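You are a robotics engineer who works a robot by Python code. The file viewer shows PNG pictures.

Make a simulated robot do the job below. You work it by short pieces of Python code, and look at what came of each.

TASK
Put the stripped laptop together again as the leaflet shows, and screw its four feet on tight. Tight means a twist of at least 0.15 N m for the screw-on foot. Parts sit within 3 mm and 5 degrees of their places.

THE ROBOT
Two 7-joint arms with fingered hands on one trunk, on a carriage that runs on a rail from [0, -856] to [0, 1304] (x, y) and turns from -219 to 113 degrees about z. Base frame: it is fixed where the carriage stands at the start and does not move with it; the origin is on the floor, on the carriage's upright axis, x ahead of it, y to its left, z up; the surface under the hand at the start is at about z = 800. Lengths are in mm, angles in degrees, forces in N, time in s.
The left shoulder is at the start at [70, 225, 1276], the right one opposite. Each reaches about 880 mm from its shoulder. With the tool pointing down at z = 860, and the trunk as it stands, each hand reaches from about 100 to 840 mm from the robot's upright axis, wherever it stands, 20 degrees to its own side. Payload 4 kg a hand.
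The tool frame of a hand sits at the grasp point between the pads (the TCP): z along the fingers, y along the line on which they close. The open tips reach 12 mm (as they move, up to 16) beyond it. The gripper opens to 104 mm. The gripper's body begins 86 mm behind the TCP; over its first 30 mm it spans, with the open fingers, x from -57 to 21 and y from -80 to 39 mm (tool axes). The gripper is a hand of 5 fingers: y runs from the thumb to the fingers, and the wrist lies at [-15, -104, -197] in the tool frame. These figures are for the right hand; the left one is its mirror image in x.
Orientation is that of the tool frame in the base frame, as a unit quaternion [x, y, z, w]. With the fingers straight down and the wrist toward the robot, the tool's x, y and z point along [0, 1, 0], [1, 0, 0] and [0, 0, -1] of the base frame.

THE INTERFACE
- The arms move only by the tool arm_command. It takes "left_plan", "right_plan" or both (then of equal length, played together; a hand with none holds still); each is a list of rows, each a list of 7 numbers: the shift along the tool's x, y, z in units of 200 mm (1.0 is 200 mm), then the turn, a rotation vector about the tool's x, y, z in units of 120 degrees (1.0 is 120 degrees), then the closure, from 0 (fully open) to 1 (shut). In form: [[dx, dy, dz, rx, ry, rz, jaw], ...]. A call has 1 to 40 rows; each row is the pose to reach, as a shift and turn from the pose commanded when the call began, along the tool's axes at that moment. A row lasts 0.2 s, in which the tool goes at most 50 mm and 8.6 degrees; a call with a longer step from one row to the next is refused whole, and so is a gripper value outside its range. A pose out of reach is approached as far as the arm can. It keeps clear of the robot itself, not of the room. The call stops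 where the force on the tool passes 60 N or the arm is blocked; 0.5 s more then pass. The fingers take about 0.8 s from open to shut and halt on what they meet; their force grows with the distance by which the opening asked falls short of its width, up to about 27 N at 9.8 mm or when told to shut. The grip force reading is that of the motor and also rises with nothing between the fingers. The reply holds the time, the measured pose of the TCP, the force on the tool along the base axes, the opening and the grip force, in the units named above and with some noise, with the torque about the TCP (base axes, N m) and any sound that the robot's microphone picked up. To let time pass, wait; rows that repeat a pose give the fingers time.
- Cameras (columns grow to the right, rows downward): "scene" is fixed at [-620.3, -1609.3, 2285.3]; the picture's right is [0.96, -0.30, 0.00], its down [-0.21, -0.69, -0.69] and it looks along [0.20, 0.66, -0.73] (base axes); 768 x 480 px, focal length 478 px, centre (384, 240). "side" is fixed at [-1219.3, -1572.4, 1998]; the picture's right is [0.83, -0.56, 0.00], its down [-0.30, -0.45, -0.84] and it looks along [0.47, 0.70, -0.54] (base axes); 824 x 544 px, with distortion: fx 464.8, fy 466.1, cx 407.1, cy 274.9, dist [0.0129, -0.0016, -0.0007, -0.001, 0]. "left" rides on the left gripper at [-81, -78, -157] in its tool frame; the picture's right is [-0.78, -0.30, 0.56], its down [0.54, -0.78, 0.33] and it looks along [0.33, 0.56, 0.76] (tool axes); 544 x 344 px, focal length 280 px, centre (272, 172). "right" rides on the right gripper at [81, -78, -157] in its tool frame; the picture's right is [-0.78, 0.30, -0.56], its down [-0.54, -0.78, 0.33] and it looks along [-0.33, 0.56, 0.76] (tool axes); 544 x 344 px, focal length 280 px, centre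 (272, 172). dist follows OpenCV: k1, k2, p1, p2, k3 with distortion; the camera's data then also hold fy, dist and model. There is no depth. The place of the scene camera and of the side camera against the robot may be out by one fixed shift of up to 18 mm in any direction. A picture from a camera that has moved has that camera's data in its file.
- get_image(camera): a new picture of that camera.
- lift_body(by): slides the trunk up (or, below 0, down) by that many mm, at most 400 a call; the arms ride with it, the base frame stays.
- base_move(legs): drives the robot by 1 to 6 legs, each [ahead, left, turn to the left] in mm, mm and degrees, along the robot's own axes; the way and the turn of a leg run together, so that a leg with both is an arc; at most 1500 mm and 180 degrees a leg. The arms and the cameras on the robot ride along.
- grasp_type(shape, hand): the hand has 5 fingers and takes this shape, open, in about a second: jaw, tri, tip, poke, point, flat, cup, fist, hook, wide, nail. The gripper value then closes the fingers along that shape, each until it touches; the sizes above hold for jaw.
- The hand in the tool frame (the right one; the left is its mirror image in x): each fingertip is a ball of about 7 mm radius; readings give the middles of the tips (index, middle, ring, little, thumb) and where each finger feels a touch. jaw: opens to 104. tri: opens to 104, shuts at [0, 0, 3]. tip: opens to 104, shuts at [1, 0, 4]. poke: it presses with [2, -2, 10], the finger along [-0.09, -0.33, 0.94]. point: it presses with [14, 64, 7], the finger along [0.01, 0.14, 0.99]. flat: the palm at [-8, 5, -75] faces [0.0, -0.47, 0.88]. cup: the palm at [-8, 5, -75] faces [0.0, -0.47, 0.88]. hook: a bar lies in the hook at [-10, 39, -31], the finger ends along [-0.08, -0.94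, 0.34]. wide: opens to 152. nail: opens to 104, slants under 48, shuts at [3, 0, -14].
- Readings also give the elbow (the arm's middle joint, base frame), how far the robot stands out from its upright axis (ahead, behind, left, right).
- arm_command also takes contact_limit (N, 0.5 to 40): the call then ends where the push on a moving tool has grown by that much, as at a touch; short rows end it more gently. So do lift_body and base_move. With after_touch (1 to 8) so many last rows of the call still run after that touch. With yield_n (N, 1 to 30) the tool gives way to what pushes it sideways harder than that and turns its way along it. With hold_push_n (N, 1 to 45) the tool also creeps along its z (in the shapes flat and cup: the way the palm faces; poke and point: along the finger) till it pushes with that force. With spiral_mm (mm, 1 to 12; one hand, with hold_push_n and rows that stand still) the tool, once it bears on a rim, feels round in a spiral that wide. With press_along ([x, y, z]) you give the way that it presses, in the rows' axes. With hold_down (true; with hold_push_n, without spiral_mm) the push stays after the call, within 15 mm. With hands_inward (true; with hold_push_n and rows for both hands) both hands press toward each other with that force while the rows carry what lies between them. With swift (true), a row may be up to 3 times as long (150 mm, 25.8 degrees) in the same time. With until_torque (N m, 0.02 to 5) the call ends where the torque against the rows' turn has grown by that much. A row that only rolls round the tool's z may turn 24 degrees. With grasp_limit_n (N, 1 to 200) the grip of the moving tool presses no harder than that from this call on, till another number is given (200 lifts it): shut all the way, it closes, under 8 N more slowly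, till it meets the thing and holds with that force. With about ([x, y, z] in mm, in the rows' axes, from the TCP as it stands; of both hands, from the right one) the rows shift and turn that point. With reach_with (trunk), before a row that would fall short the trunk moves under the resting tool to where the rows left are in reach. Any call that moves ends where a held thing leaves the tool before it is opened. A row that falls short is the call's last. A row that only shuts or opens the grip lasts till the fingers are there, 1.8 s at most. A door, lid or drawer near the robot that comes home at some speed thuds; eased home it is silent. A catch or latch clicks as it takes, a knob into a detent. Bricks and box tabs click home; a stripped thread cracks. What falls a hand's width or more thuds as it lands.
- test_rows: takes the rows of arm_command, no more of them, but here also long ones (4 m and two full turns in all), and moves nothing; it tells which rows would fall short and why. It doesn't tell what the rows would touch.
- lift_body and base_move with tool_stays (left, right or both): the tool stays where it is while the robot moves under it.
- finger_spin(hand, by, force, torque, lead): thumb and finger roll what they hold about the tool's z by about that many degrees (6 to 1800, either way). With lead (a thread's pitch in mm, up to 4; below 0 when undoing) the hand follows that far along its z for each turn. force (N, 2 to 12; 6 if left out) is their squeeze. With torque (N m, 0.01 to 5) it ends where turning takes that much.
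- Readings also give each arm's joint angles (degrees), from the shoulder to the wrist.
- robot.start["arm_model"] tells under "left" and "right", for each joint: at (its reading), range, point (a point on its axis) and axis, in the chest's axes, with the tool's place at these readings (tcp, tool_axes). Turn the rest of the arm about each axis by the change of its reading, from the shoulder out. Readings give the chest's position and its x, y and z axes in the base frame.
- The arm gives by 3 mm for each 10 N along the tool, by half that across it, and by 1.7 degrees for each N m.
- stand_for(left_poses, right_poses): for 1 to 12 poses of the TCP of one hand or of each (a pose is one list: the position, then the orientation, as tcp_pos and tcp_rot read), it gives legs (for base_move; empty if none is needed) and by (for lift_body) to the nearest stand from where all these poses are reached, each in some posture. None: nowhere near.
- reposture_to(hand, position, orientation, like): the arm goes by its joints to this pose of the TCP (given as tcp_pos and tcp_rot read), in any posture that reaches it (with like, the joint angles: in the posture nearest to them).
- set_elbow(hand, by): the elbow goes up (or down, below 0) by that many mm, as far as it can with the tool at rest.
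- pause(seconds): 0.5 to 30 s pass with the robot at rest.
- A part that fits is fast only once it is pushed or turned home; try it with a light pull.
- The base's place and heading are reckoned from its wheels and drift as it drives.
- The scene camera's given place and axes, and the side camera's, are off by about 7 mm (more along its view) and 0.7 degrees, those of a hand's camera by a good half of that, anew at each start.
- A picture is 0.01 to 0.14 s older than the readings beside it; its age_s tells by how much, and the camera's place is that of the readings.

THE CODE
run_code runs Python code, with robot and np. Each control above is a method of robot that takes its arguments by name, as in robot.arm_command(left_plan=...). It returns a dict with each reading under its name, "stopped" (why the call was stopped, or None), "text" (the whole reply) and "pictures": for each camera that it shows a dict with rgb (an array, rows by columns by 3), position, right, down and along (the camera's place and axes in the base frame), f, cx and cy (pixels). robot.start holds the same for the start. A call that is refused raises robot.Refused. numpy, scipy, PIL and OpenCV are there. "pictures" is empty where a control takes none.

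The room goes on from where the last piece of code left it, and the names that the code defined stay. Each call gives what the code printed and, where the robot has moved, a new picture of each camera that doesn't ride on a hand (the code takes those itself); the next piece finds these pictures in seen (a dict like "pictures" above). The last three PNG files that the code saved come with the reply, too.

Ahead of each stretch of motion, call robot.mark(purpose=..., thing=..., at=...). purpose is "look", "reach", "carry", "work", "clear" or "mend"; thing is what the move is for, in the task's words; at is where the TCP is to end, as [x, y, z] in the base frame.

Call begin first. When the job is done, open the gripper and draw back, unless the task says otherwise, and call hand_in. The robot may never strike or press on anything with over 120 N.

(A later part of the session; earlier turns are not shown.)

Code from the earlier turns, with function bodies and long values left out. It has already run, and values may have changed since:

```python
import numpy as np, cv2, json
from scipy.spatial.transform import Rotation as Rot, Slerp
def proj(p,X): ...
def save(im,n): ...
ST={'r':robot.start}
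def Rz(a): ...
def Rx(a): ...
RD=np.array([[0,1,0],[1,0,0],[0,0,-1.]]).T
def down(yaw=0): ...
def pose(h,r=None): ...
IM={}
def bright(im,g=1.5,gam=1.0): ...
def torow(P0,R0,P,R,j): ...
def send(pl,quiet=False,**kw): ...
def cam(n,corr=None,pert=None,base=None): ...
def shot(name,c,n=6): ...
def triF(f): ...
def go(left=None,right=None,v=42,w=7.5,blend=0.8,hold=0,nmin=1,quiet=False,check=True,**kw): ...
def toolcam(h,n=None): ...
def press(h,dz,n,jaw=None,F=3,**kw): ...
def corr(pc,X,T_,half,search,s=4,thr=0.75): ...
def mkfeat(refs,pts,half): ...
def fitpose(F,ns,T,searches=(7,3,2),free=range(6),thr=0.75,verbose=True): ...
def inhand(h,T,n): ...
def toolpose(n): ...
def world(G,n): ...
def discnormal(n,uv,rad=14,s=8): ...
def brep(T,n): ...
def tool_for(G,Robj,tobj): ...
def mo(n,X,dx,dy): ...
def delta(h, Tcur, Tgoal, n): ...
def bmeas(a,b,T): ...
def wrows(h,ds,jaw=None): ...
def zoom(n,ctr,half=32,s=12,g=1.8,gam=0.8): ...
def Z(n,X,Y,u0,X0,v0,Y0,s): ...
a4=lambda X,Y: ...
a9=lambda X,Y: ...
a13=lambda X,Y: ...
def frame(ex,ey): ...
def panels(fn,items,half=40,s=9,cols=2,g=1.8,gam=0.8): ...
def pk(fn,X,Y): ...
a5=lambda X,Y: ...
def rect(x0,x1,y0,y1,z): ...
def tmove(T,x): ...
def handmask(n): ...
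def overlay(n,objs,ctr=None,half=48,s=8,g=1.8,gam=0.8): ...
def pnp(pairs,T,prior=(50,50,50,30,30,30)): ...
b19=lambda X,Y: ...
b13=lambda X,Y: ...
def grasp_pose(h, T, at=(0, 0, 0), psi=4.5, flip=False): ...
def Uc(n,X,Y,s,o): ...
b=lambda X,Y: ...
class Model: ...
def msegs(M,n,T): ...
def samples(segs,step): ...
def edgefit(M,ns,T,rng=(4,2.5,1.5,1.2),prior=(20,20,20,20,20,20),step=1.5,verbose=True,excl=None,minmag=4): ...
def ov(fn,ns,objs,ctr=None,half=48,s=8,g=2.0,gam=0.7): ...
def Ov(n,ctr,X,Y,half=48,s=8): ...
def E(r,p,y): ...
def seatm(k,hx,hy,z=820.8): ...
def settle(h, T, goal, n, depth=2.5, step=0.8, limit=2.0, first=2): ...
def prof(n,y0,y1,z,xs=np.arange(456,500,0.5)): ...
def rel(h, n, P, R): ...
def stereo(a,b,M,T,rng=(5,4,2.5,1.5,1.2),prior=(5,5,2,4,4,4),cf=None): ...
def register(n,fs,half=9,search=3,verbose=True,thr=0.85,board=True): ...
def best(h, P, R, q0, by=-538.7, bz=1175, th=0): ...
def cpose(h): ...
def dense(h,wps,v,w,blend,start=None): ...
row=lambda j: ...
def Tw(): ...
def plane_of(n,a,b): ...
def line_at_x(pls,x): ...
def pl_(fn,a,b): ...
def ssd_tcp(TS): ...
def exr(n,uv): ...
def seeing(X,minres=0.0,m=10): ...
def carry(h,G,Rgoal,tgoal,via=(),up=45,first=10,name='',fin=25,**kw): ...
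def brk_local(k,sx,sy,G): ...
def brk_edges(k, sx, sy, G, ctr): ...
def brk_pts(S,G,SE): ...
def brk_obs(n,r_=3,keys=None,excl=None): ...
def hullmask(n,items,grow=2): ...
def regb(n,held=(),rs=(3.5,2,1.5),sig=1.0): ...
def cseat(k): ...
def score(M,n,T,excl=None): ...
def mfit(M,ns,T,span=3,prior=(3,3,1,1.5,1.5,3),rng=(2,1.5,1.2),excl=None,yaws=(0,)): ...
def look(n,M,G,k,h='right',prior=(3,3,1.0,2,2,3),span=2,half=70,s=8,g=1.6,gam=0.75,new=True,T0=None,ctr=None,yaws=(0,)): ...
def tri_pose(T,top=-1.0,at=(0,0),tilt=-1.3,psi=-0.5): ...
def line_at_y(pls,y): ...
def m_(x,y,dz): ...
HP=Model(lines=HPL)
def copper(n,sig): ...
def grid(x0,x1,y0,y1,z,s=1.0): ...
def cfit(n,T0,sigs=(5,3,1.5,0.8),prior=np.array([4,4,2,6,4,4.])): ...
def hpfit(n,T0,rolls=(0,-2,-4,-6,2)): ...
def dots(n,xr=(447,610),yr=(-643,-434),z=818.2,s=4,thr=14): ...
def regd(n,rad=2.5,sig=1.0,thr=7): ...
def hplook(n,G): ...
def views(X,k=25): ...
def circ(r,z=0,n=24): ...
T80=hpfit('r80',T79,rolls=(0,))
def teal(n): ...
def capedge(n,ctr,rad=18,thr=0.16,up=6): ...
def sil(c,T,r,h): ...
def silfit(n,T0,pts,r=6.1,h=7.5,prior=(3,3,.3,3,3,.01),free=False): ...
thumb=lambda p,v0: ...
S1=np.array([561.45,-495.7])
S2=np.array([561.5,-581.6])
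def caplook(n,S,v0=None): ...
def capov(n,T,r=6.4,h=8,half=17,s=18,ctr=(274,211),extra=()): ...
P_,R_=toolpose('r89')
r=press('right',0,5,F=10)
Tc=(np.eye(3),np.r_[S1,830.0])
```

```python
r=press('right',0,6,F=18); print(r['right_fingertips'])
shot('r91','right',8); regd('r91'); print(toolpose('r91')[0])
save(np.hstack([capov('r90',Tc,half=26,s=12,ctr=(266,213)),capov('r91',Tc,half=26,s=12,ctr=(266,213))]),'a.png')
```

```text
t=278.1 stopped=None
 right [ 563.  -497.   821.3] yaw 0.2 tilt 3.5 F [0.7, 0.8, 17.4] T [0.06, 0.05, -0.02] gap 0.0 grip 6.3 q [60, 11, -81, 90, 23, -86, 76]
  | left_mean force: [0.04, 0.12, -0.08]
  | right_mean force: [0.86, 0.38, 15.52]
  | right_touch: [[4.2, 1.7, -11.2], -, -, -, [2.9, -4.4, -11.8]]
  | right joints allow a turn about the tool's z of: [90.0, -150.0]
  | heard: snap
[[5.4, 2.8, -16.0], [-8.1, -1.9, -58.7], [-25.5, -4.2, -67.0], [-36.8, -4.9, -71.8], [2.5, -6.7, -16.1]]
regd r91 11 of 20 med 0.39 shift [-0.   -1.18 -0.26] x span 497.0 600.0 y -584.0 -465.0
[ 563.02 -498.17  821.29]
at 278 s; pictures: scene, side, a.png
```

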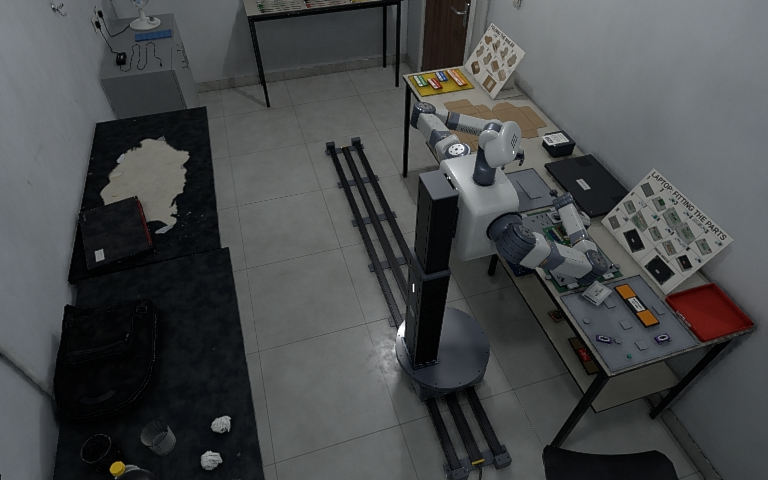

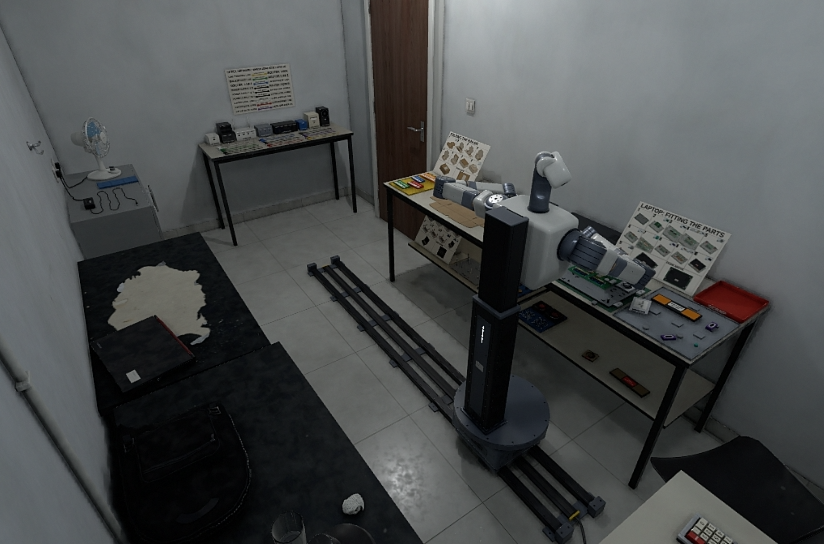

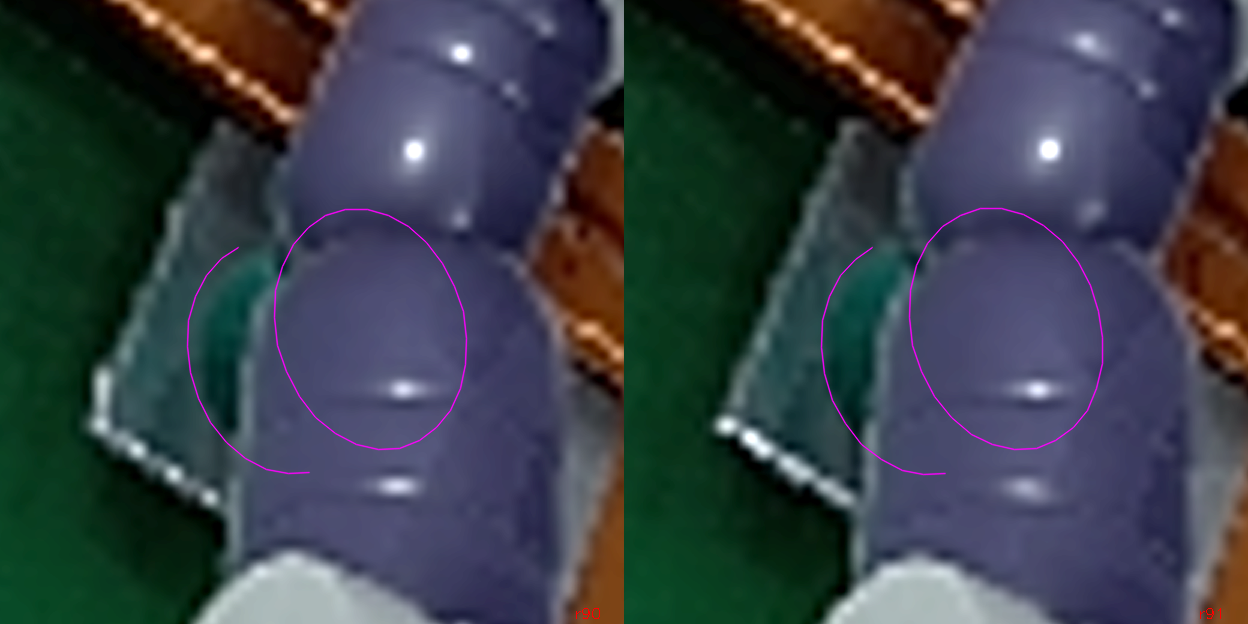

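```python
P0,R0=cpose('right'); Pm,_=pose('right')
Rt=down(-10); Pt=np.array([426.5,-1065.5,813.3+8])-Rt@np.array([2.4,-1.0,-6.8])
robot.mark(purpose='reach',thing='teal cap',at=Pt.tolist())
sl=Slerp([0,1],Rot.from_matrix([R0,Rt]))
r=go(right=[(Pm+[0,0,8],R0,1.0,14),(Pm+[-3,-8,30],R0,0.9,30),(np.array([520,-680,872.]),sl(0.4).as_matrix(),0.78),(Pt+[5,35,45],Rt,0.78),(Pt+[0,0,18],Rt,0.78),(Pt,Rt,0.78,13)],hold=1)
shot('r92','right',5); print(toolpose('r92')[0])
X=np.array([426.5,-1065.5,813.3]); q=proj(cam('r92'),X)
save(np.hstack([zoom('r92',q,26,12,1.7,0.9),capov('r92',(np.eye(3),X),r=6.1,half=26,s=12,ctr=q),cv2.resize(bright(IM['r92']['rgb'],1.4,0.8),(987,624))]),'a.png')
```

```text
t=282.5 stopped=None
 right [  425.4 -1069.    817. ] yaw -10.0 tilt 0.9 F [0.0, 0.5, 0.2] T [0.02, 0.0, 0.01] gap 22.4 grip 0.1 q [40, 97, -75, 107, 50, -26, 50]
  | right joints allow a turn about the tool's z of: [150.0, 0.0]
[  425.78 -1068.97   817.48]
at 283 s; pictures: scene, side
```

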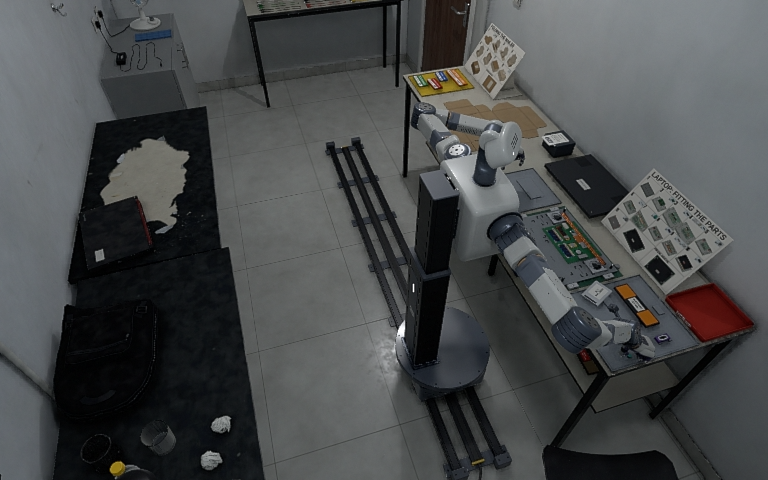

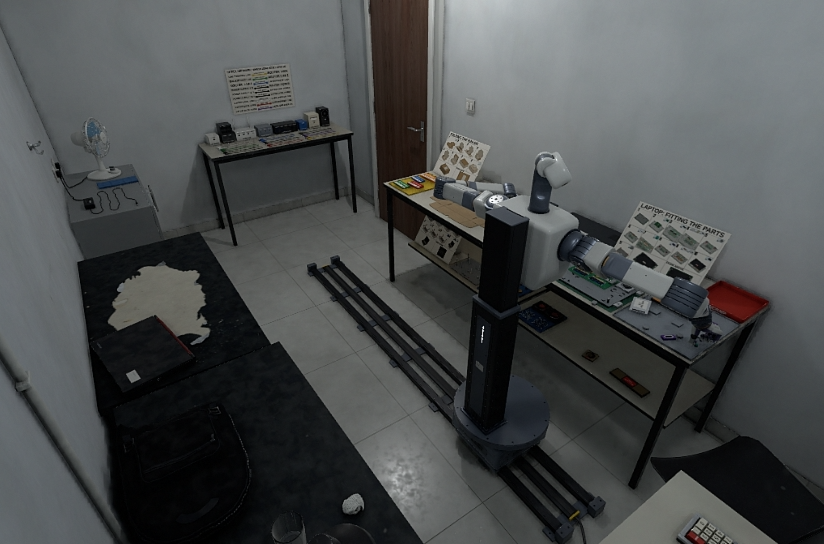

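```python
save(np.hstack([zoom('r92',q,26,12,1.7,0.9),capov('r92',(np.eye(3),X),r=6.1,half=26,s=12,ctr=q)]),'a.png')
save(bright(cv2.resize(IM['r92']['rgb'],None,fx=2,fy=2,interpolation=cv2.INTER_CUBIC),1.4,0.8),'b.png')
```

```text
at 283 s; pictures: a.png, b.png
```

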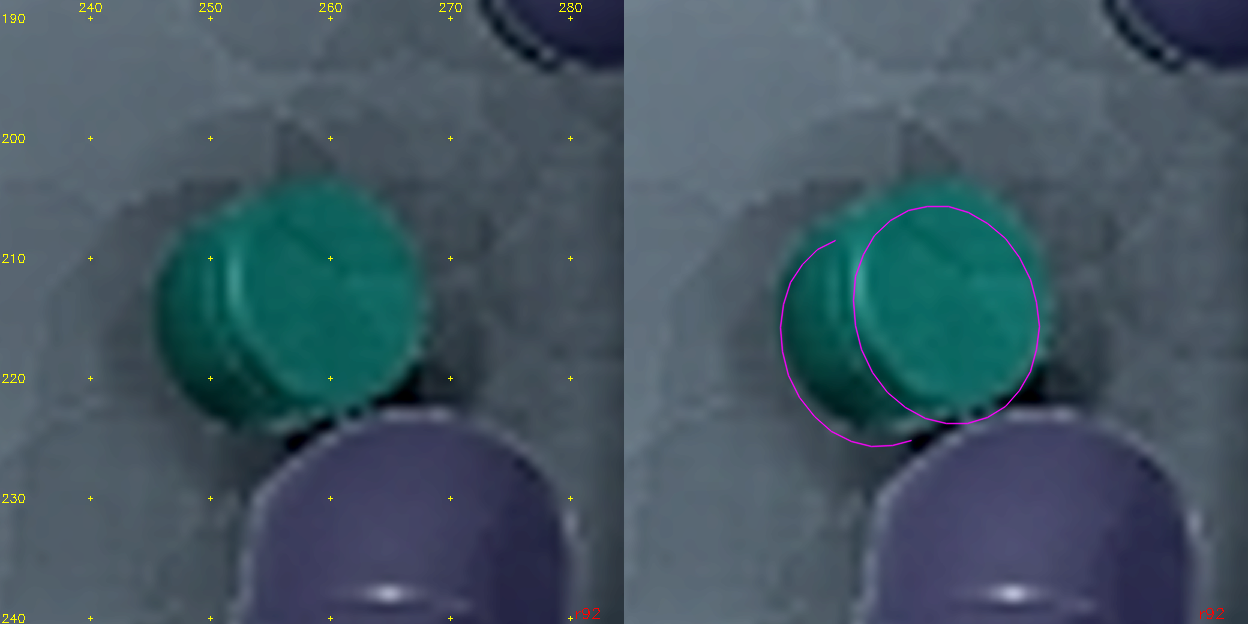

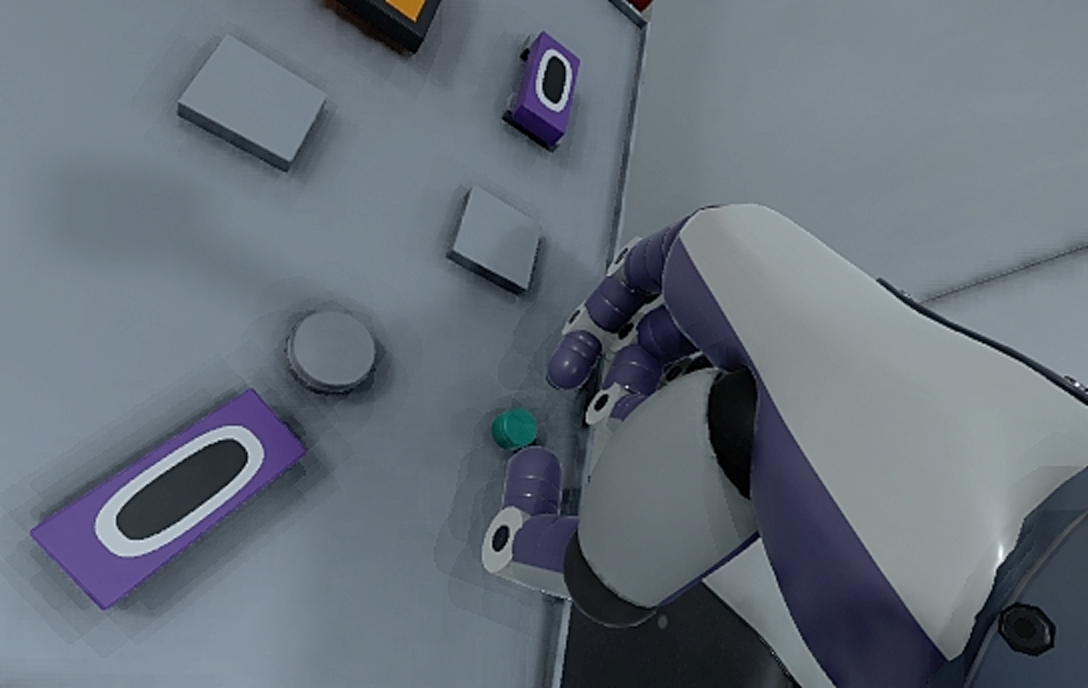

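```python
T=silfit('r92',(np.eye(3),np.array([427.5,-1065.3,812.8])),capedge('r92',(257,214),thr=0.19),r=6.5,h=8,prior=(3,3,.01,.01,.01,.01))
Rt=down(-10); Pt=np.r_[T[1][:2],804.8]-Rt@np.array([2.6,-1.0,-7.0])
Pg,Rg=rel('right','r92',Pt,Rt); print(Pg)
robot.mark(purpose='reach',thing='teal cap',at=Pg.tolist())
P0,R0=pose('right')
rows=[torow(P0,R0,Pg+[0,0,z],Rg,0.78) for z in (13,8,4.5,2.5,1,0,-1,-2,-3)]
r=send({'right_plan':rows},contact_limit=2.0); print(r.get('right_touch'))
shot('r93','right',4); T=silfit('r93',(np.eye(3),toolpose('r93')[0]+toolpose('r93')[1]@[2.6,-1,-15.3]),capedge('r93',(272,211),thr=0.19),r=6.5,h=8,prior=(3,3,.01,.01,.01,.01)); print(inhand('right',T,'r93')[1])
save(zoom('r93',(272,205),half=30,s=10),'a.png')
```

```text
r92 t [  427.84 -1065.85   812.8 ] rpy [-0. -0. -0.] r,h 6.50 8.00 med 0.17
[  428.   -1068.61   797.32]
t=285.0 stopped=stopped in row 9 (right hand): the force on the tool changed by as much as was asked; the commanded pose now lies on the row's line, as far along as the tool got
 right [  428.6 -1068.9   797.5] yaw -10.1 tilt 0.2 F [0.5, 0.2, 1.0] T [0.02, 0.01, 0.0] gap 22.4 grip 0.0 q [40, 95, -77, 105, 46, -23, 54]
  | right_touch: [[6.2, 13.8, -5.9], -, -, -, -]
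  | right joints allow a turn about the tool's z of: [150.0, 0.0]
  | stopped in row 9 (right hand): the force on the tool changed by as much as was asked; the commanded pose now lies on the row's line, as far along as the tool got
[[6.2, 13.8, -5.9], None, None, None, None]
r93 t [  427.5  -1065.88   813.56] rpy [-0. -0. -0.] r,h 6.50 8.00 med 0.33
[  2.65  -1.47 -15.3 ]
at 285 s; pictures: scene, side, a.png
```

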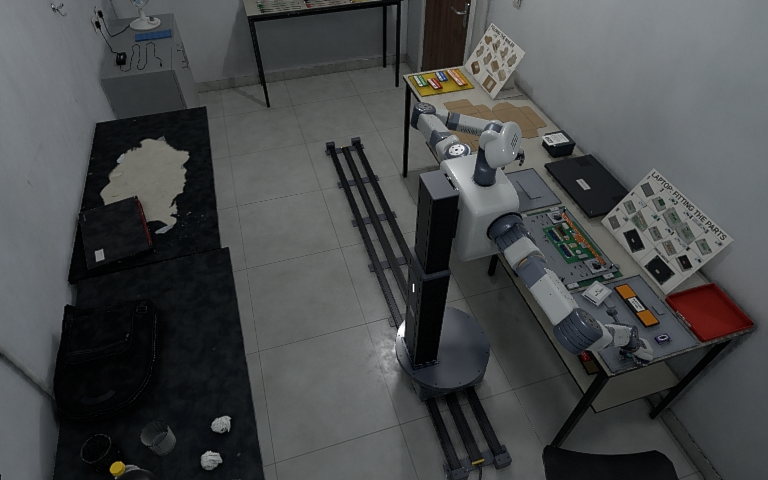

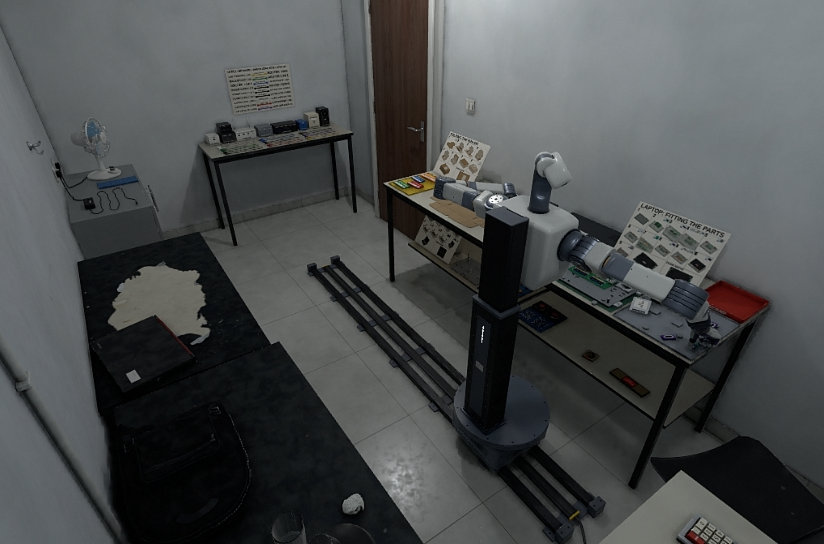

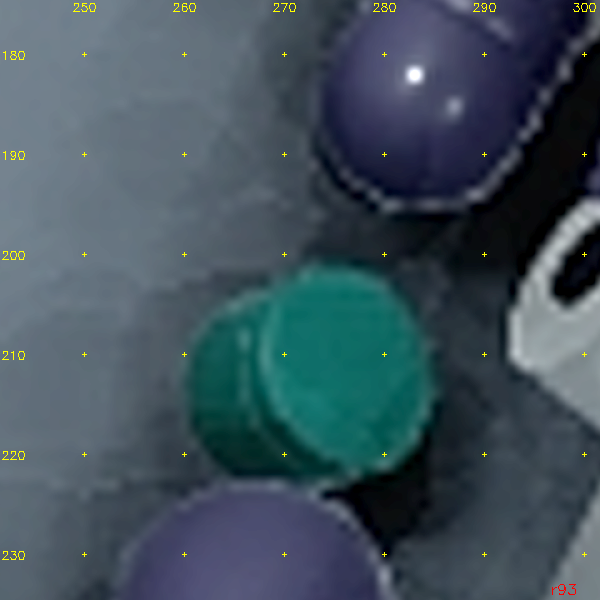

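```python
r=press('right',0,2,jaw=1.0,F=2.5,grasp_limit_n=6); print(r.get('right_touch'))
shot('r94','right',4)
robot.mark(purpose='carry',thing='teal cap',at=[561.5,-581.6,825])
r=send(wrows('right',[(0,0,z) for z in (4,11,11)])); print(r.get('right_touch'),r['right_fingertips'])
shot('r95','right',5)
save(np.hstack([zoom(n,(274,211),17,18,1.9,0.9) for n in ('r84','r94','r95')]),'a.png')
```

```text
t=286.7 stopped=None
 right [  428.7 -1068.9   797. ] yaw -10.1 tilt 0.4 F [0.5, -0.7, 2.3] T [-0.01, -0.05, -0.03] gap 8.3 grip 6.4 q [40, 95, -77, 105, 46, -23, 54]
  | left_mean force: [0.01, -0.14, 0.11]
  | right_mean force: [0.14, 0.05, 2.42]
  | right_touch: [[4.0, 7.3, -11.4], -, -, -, [2.2, -8.0, -15.1]]
  | right joints allow a turn about the tool's z of: [150.0, 0.0]
[[4.0, 7.3, -11.4], None, None, None, [2.2, -8.0, -15.1]]
t=287.4 stopped=None
 right [  427.4 -1068.6   806.5] yaw -10.2 tilt 0.2 F [0.7, 0.6, -0.4] T [0.02, -0.01, 0.01] gap 8.3 grip 5.8 q [40, 96, -76, 106, 48, -24, 52]
  | right_touch: [[4.0, 5.1, -12.3], -, -, -, [1.9, -8.3, -15.2]]
  | right joints allow a turn about the tool's z of: [150.0, 0.0]
[[4.0, 5.1, -12.3], None, None, None, [1.9, -8.3, -15.2]] [[4.6, 9.5, -14.4], [-8.3, -1.7, -59.4], [-25.4, -4.2, -64.7], [-35.2, -5.4, -69.2], [4.0, -13.1, -15.4]]
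at 287 s; pictures: scene, side, a.png
```

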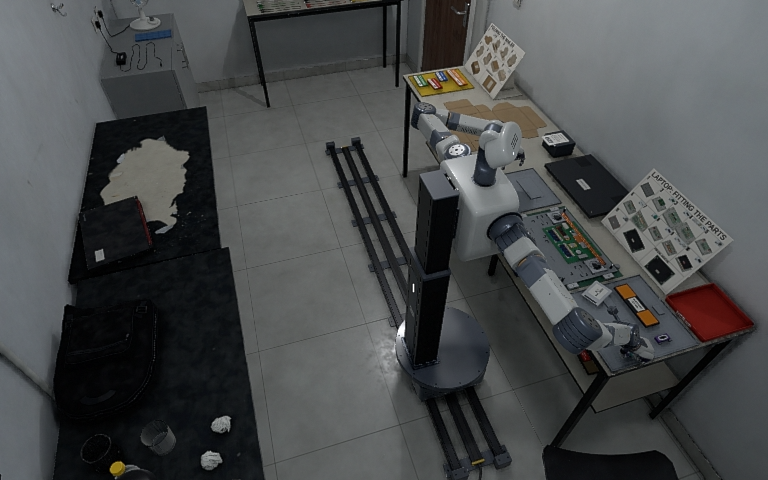

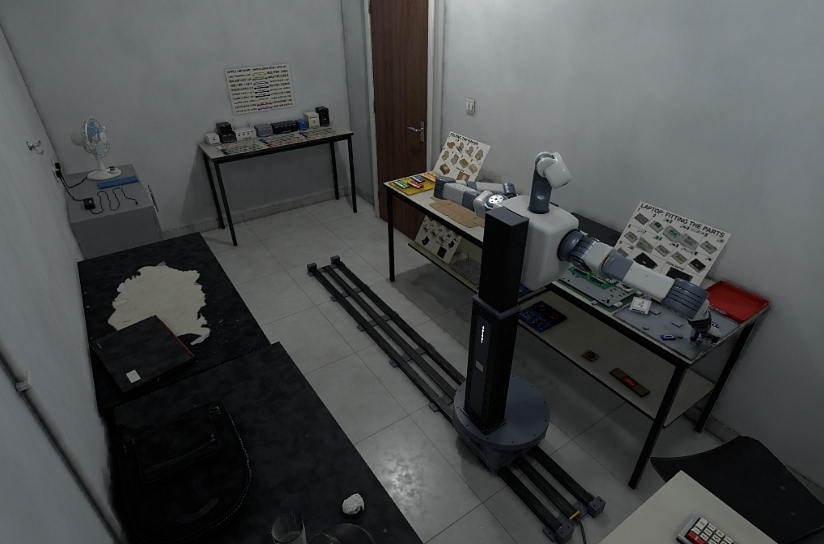

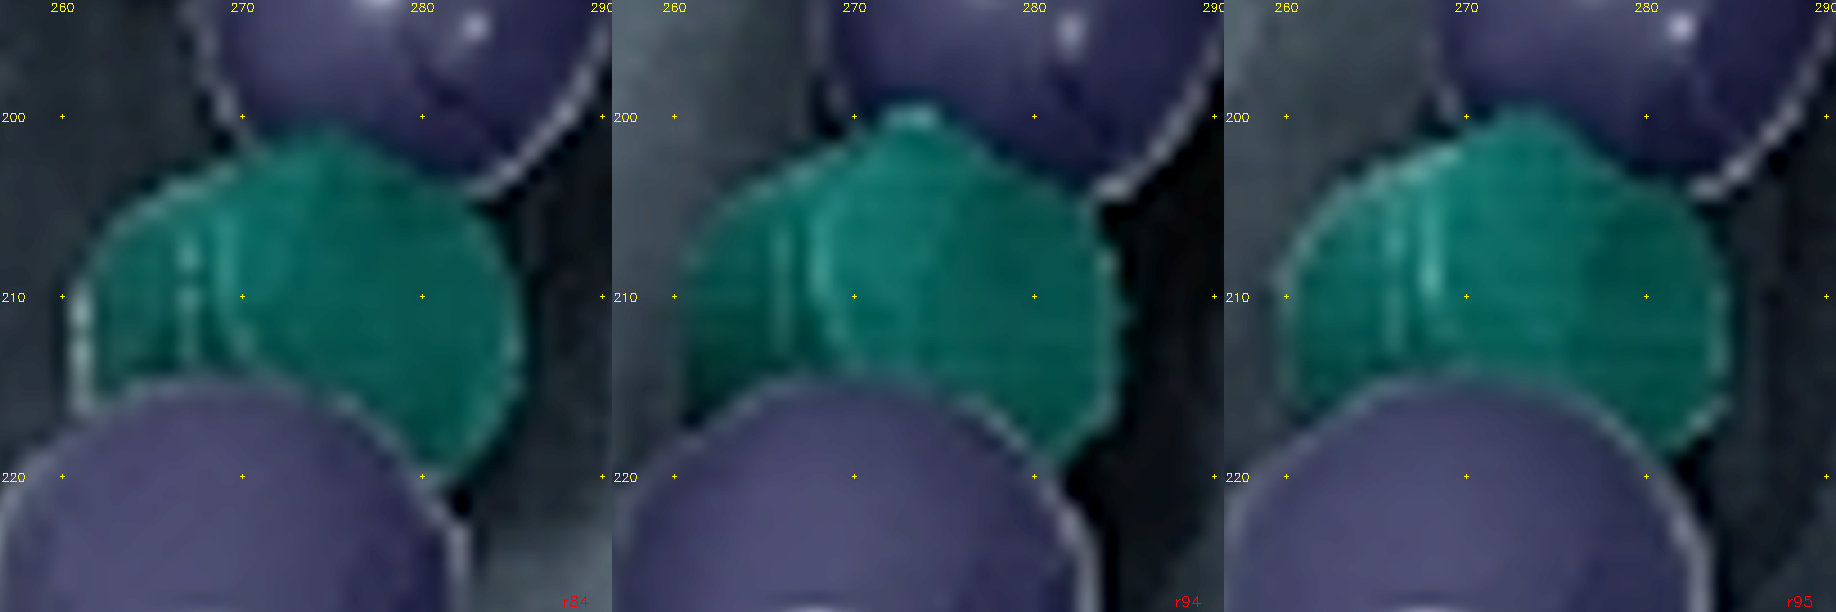

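```python
GC=(RD.T.copy(),np.array([2.7,-0.25,-14.7]))
r=carry('right',GC,Rz(0),np.r_[S2+[-0.5,1.2],827.3+2.5+8],via=[(500,-780,872)],up=40,first=8,name='teal cap',fin=22)
print(r.get('right_touch'),r['right_fingertips'])
shot('r96','right',8); regd('r96'); print(world(GC,'r96')[1],proj(cam('r96'),np.r_[S2,827.3]))
pins=[((561.5,-581.6,822),(561.5,-581.6,827.3))]; I0=(np.eye(3),np.zeros(3))
save(np.hstack([zoom('r95',(274,211),22,12,1.9,0.9),overlay('r96',[(pins,I0)],(274,211),22,12,1.9,0.9)]),'a.png')
save(overlay('r96',[(msegs(HP,'r96',T80),T80)],(200,170),170,3,1.3,0.8),'b.png')
```

```text
t=291.4 stopped=None
 right [ 560.9 -582.5  823.9] yaw 0.2 tilt 0.3 F [-0.3, 0.0, -0.1] T [-0.01, -0.01, -0.01] gap 8.3 grip 2.6 q [56, 26, -75, 102, 25, -82, 72]
  | right_touch: [[2.3, 4.7, -13.3], -, -, -, [2.0, -6.9, -13.8]]
  | right joints allow a turn about the tool's z of: [110.0, -210.0]
[[2.3, 4.7, -13.3], None, None, None, [2.0, -6.9, -13.8]] [[2.7, 10.2, -14.2], [-7.1, -3.4, -54.3], [-25.1, -6.2, -60.9], [-36.9, -7.4, -67.4], [4.0, -13.1, -15.4]]
regd r96 32 of 42 med 0.12 shift [-1.31 -1.13 -0.67] x span 472.0 600.0 y -591.0 -465.0
[ 560.05 -580.1   839.65] [268.07 213.12]
at 291 s; pictures: scene, side, a.png, b.png
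```

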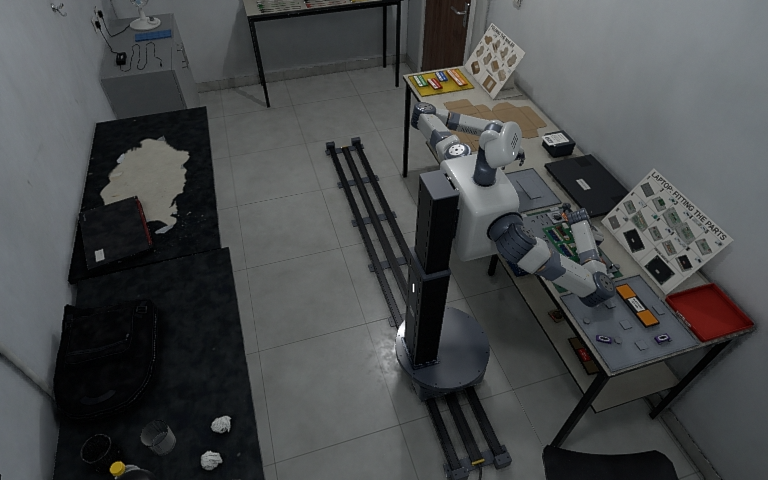

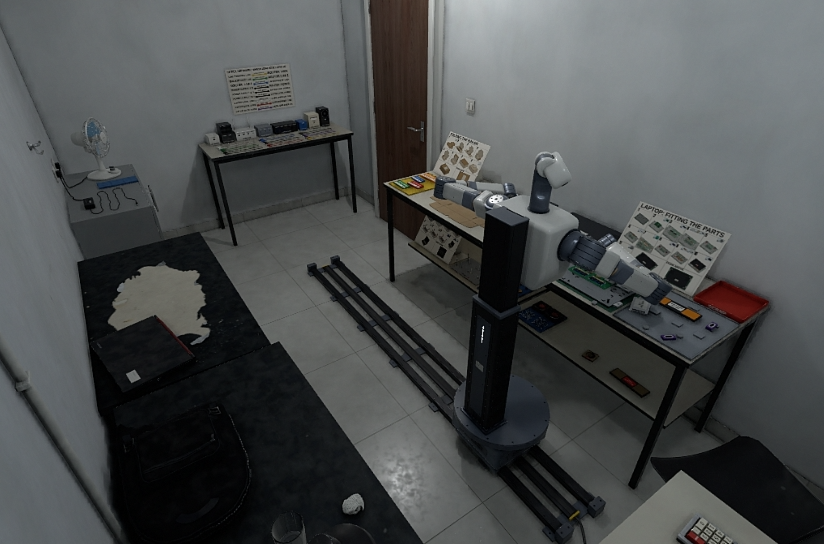

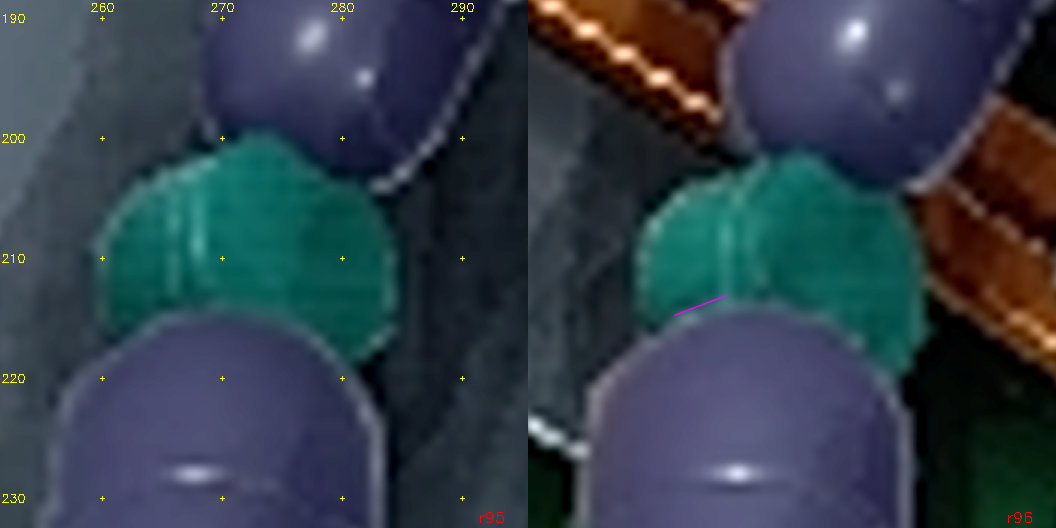

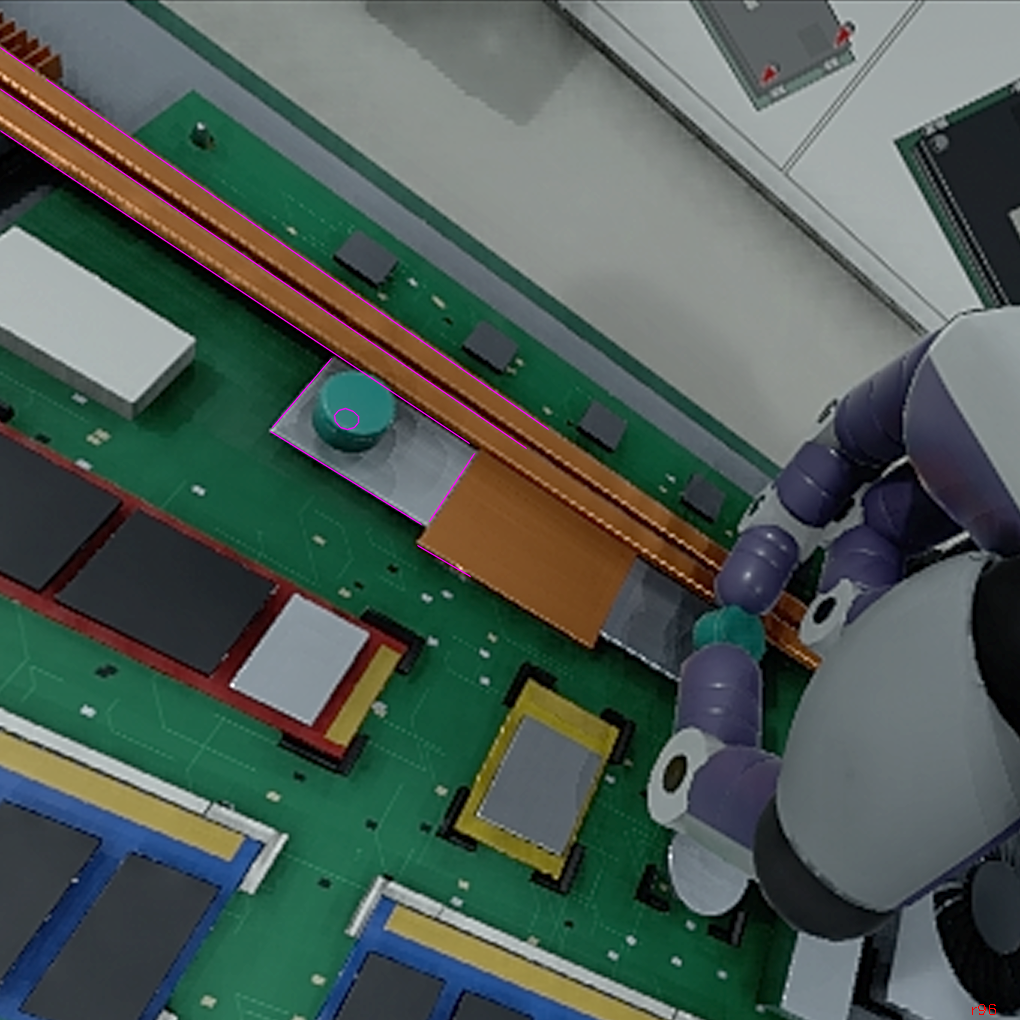

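```python
P_,R_=toolpose('r96'); Tb=(Rx(11)@R_@RD.T,P_+R_@[3.5,-0.6,-6.8]); print(Tb[1])
GB=inhand('right',Tb,'r96')
Pn,Rn=delta('right',Tb,(Rx(2),np.r_[S2,829.3]),'r96'); P0,R0=pose('right')
sl=Slerp([0,1],Rot.from_matrix([R0,Rn]))
rows=[torow(P0,R0,P0+(Pn-P0)*s,sl(s).as_matrix(),1.0) for s in (0.5,1,1)]
t=robot.test_rows(right_plan=rows)['text']; print(t); assert 'every row is in reach' in t
robot.mark(purpose='carry',thing='teal cap',at=(Pn-[0,0,5]).tolist())
r=send({'right_plan':rows}); print(r.get('right_touch'))
shot('r97','right',8); regd('r97'); print(world(GB,'r97')[1])
save(np.hstack([zoom('r96',(274,211),22,12,1.9,0.9),overlay('r97',[(pins,I0)],(274,211),22,12,1.9,0.9)]),'a.png')
```

```text
[ 559.73 -579.3   831.75]
every row is in reach
right fingertips at the last pose, as now bent (base frame): [[572.0, -580.0, 835.0], [559.0, -585.0, 877.0], [556.0, -601.0, 886.0], [555.0, -612.0, 894.0], [549.0, -580.0, 836.0]]
t=292.4 stopped=None
 right [ 562.5 -584.7  822.1] yaw 0.0 tilt 8.6 F [-0.6, -0.3, -0.1] T [-0.01, 0.0, 0.03] gap 8.3 grip 3.5 q [58, 22, -78, 99, 23, -89, 69]
  | right_touch: [[1.5, 4.8, -13.1], -, -, -, [2.2, -6.8, -13.8]]
  | right joints allow a turn about the tool's z of: [120.0, -210.0]
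[[1.5, 4.8, -13.1], None, None, None, [2.2, -6.8, -13.8]]
regd r97 32 of 40 med 0.14 shift [-0.5  -1.29 -0.3 ] x span 472.0 600.0 y -591.0 -465.0
[ 561.67 -582.1   829.53]
at 292 s; pictures: scene, side, a.png
```

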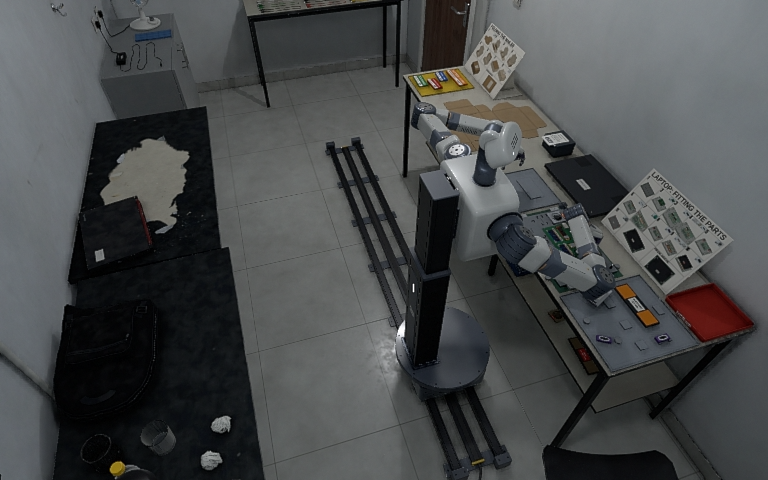

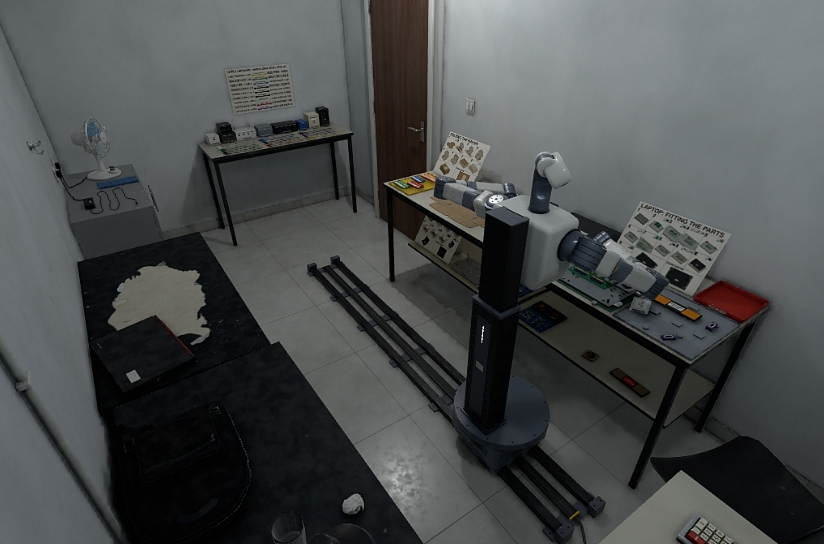

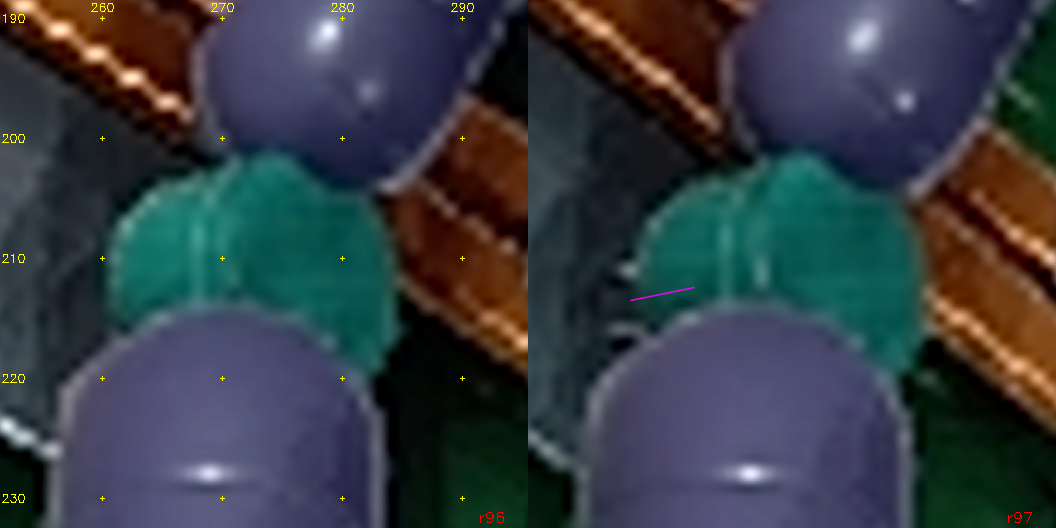

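```python
Tb=world(GB,'r97')
r=settle('right',Tb,(Tb[0],np.r_[S2+[0.15,0.1],822.0]),'r97',depth=1.0,step=0.9,limit=1.5); print(r.get('right_touch'),r['right_fingertips'])
shot('r98','right',8); regd('r98'); print(world(GB,'r98')[1])
save(np.hstack([zoom('r97',(274,211),22,12,1.9,0.9),overlay('r98',[(pins,I0)],(274,211),22,12,1.9,0.9)]),'a.png')
```

```text
t=293.9 stopped=stopped in row 5 (right hand): the force on the tool changed by as much as was asked; the commanded pose now lies on the row's line, as far along as the tool got
 right [ 562.6 -585.   821.1] yaw 0.0 tilt 8.6 F [0.1, 0.6, -0.3] T [-0.01, 0.03, 0.0] gap 8.4 grip 2.9 q [58, 22, -78, 98, 23, -89, 69]
  | right_touch: [[1.5, 4.9, -12.5], -, -, -, [1.7, -6.8, -14.8]]
  | right joints allow a turn about the tool's z of: [120.0, -210.0]
  | stopped in row 5 (right hand): the force on the tool changed by as much as was asked; the commanded pose now lies on the row's line, as far along as the tool got
[[1.5, 4.9, -12.5], None, None, None, [1.7, -6.8, -14.8]] [[2.7, 10.2, -14.2], [-7.1, -3.4, -54.3], [-25.1, -6.2, -60.9], [-36.9, -7.4, -67.4], [3.5, -13.3, -15.8]]
regd r98 30 of 40 med 0.13 shift [-0.31 -1.12  1.11] x span 472.0 600.0 y -591.0 -465.0
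[ 561.03 -580.89  827.41]
at 294 s; pictures: scene, side, a.png
```

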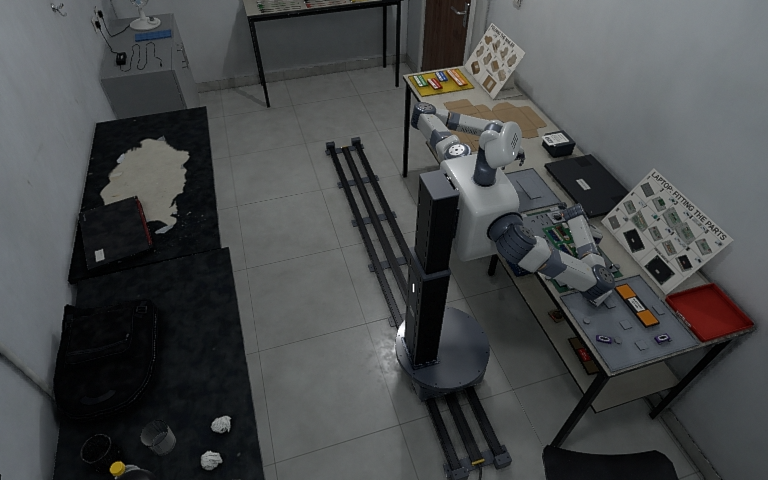

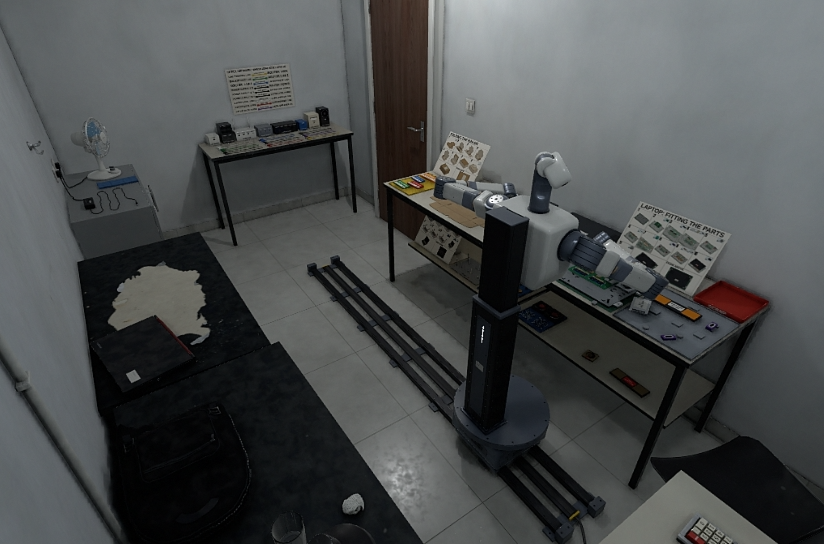

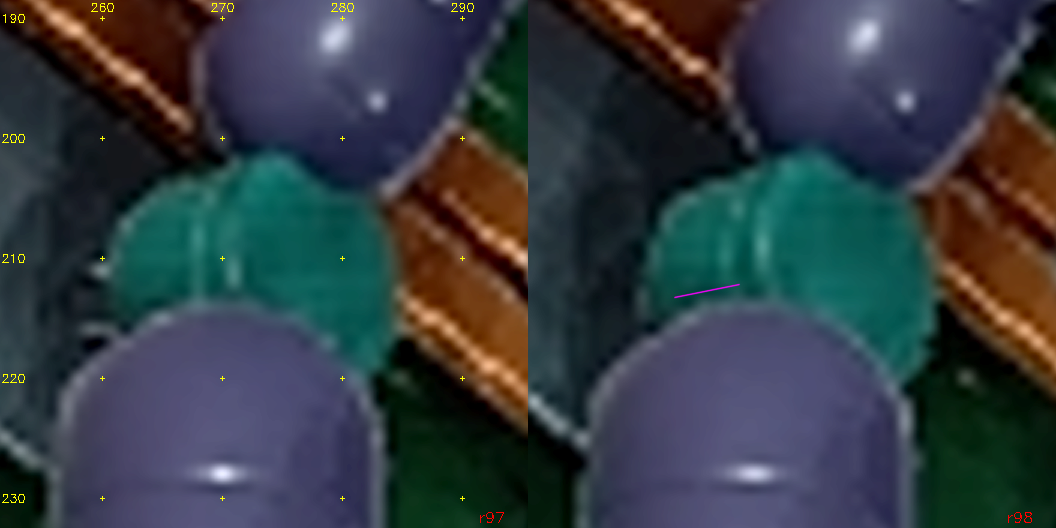

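```python
def botfit(n,roll,zb,r=6.15,umax=267.5,vmax=215.5,thr=0.19,Rw=None):
    p=capedge(n,(273,211),thr=thr); p=p[(p[:,0]<umax)&(p[:,1]<vmax)]
    f=np.array(IM[n]['state']['right_fingertips']); q=proj(toolcam('right'),f[4]); 
    p=p[~((p[:,1]>212.5)&(p[:,0]>262.8))]
    P_,R_=toolpose(n); R=Rx(roll)@R_@RD.T; c=cam(n); a=np.arange(200)*2*np.pi/200; C=np.c_[r*np.cos(a),r*np.sin(a),0*a]@R.T
    def res(x):
        H=proj(c,C+P_+R_@[x[0],x[1],zb]).astype(np.float32); return np.array([cv2.pointPolygonTest(H,(float(u),float(v)),True) for u,v in p])
    x=np.array([3.,-1])
    for it in range(10):
        f0=res(x); J=np.stack([(res(x+e*.05)-res(x-e*.05))/.1 for e in np.eye(2)],1); x-=np.linalg.lstsq(J,f0,rcond=None)[0]
    X=P_+R_@[x[0],x[1],zb]; print(n,'tool',x.round(2),'px',proj(c,X).round(1),'world',X.round(2),'rms %.2f'%res(x).std(),len(p)); return X
botfit('r93',0,-7.0); botfit('r83',0,-7.2); botfit('r84',1,-7.0)
for n in ('r87','r88'): botfit(n,5,-6.8)
print('stud1 px',proj(cam('r88'),np.r_[S1,827.3]),proj(cam('r88'),np.r_[S1,825.3]))
for n in ('r97','r98'): botfit(n,11,-6.8)
print('stud2 px',proj(cam('r98'),np.r_[S2,827.3]))
regd('r29'); regd('r28'); regd('r30')
panels('a',[(n,(561.5,-581.6,824)) for n in ('r28','r29','r30','r31')],half=10,s=16,cols=4,g=2.0)
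print([proj(cam(n),np.r_[S2,827.3]).round(1) for n in ('r28','r29','r30','r31')])
```

```text
r93 tool [ 2.75 -1.97] px [268.7 214.6] world [  427.01 -1065.66   805.26] rms 0.15 27
r83 tool [ 2.35 -1.25] px [269.7 213.8] world [ 464.22 -875.74  805.48] rms 0.12 27
r84 tool [ 2.19 -0.92] px [269.9 213.6] world [ 463.26 -875.38  814.89] rms 0.28 26
r87 tool [ 2.35 -1.93] px [269.  214.9] world [ 559.75 -496.58  829.25] rms 0.30 27
r88 tool [ 2.45 -1.14] px [269.3 213.7] world [ 561.86 -495.23  825.49] rms 0.66 58
stud1 px [271.34 214.15] [269.43 214.73]
r97 tool [ 2.92 -1.55] px [268.5 213.9] world [ 560.72 -582.67  829.62] rms 0.24 28
r98 tool [ 2.96 -1.5 ] px [268.5 213.8] world [ 560.13 -581.42  827.49] rms 0.61 40
stud2 px [269.13 212.18]
regd r29 83 of 85 med 0.01 shift [0.11 0.13 0.34] x span 450.0 600.0 y -638.0 -457.0
regd r28 80 of 89 med 0.09 shift [-0.54 -1.58 -0.41] x span 455.0 600.0 y -638.0 -457.0
regd r30 80 of 89 med 0.10 shift [-0.29  0.   -0.37] x span 455.0 600.0 y -638.0 -457.0
[array([265.4, 151.3]), array([272.2, 146.3]), array([266.5, 149.9]), array([270.8, 145.7])]
at 294 s; pictures: a.png
```

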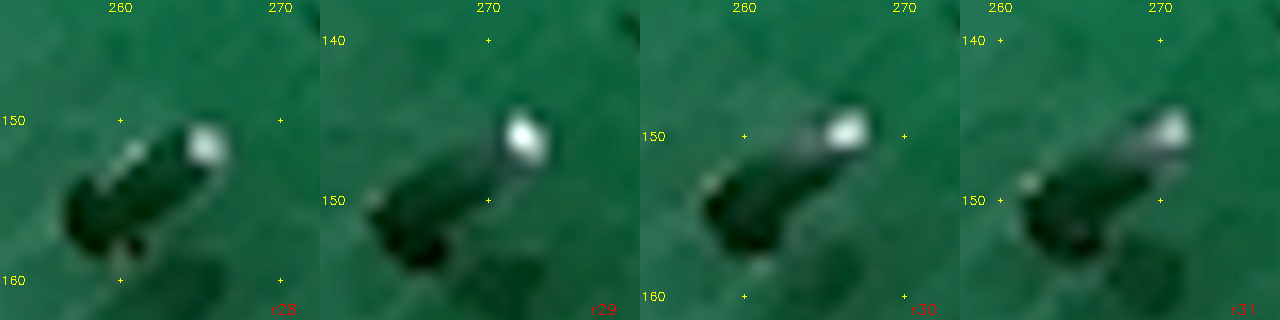

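```python
d=np.array([1.45,-0.1,0])
r=send(wrows('right',[d*0.5+[0,0,0.8],d+[0,0,0.8],d]+[d-[0,0,z] for z in (0.9,1.8,2.7,3.6,4.5)]),contact_limit=1.8); print(r.get('right_touch'))
shot('r99','right',8); regd('r99'); botfit('r99',11,-6.8)
save(np.hstack([zoom('r98',(274,211),22,12,1.9,0.9),overlay('r99',[(pins,I0)],(274,211),22,12,1.9,0.9)]),'a.png')
```

```text
t=295.6 stopped=stopped in row 6 (right hand): the force on the tool changed by as much as was asked; the commanded pose now lies on the row's line, as far along as the tool got
 right [ 563.3 -583.9  819.6] yaw 0.0 tilt 8.6 F [-0.6, -0.4, 0.3] T [0.03, 0.01, 0.01] gap 8.5 grip 3.0 q [58, 22, -78, 98, 23, -89, 69]
  | right_touch: [[3.1, 7.9, -12.5], -, -, -, [2.1, -6.9, -14.8]]
  | right joints allow a turn about the tool's z of: [120.0, -200.0]
  | stopped in row 6 (right hand): the force on the tool changed by as much as was asked; the commanded pose now lies on the row's line, as far along as the tool got
[[3.1, 7.9, -12.5], None, None, None, [2.1, -6.9, -14.8]]
regd r99 31 of 41 med 0.14 shift [ 0.93 -0.74 -0.14] x span 479.0 600.0 y -591.0 -465.0
r99 tool [ 2.89 -1.57] px [268.5 214. ] world [ 561.35 -582.35  826.93] rms 0.40 30
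at 296 s; pictures: scene, side, a.png
```

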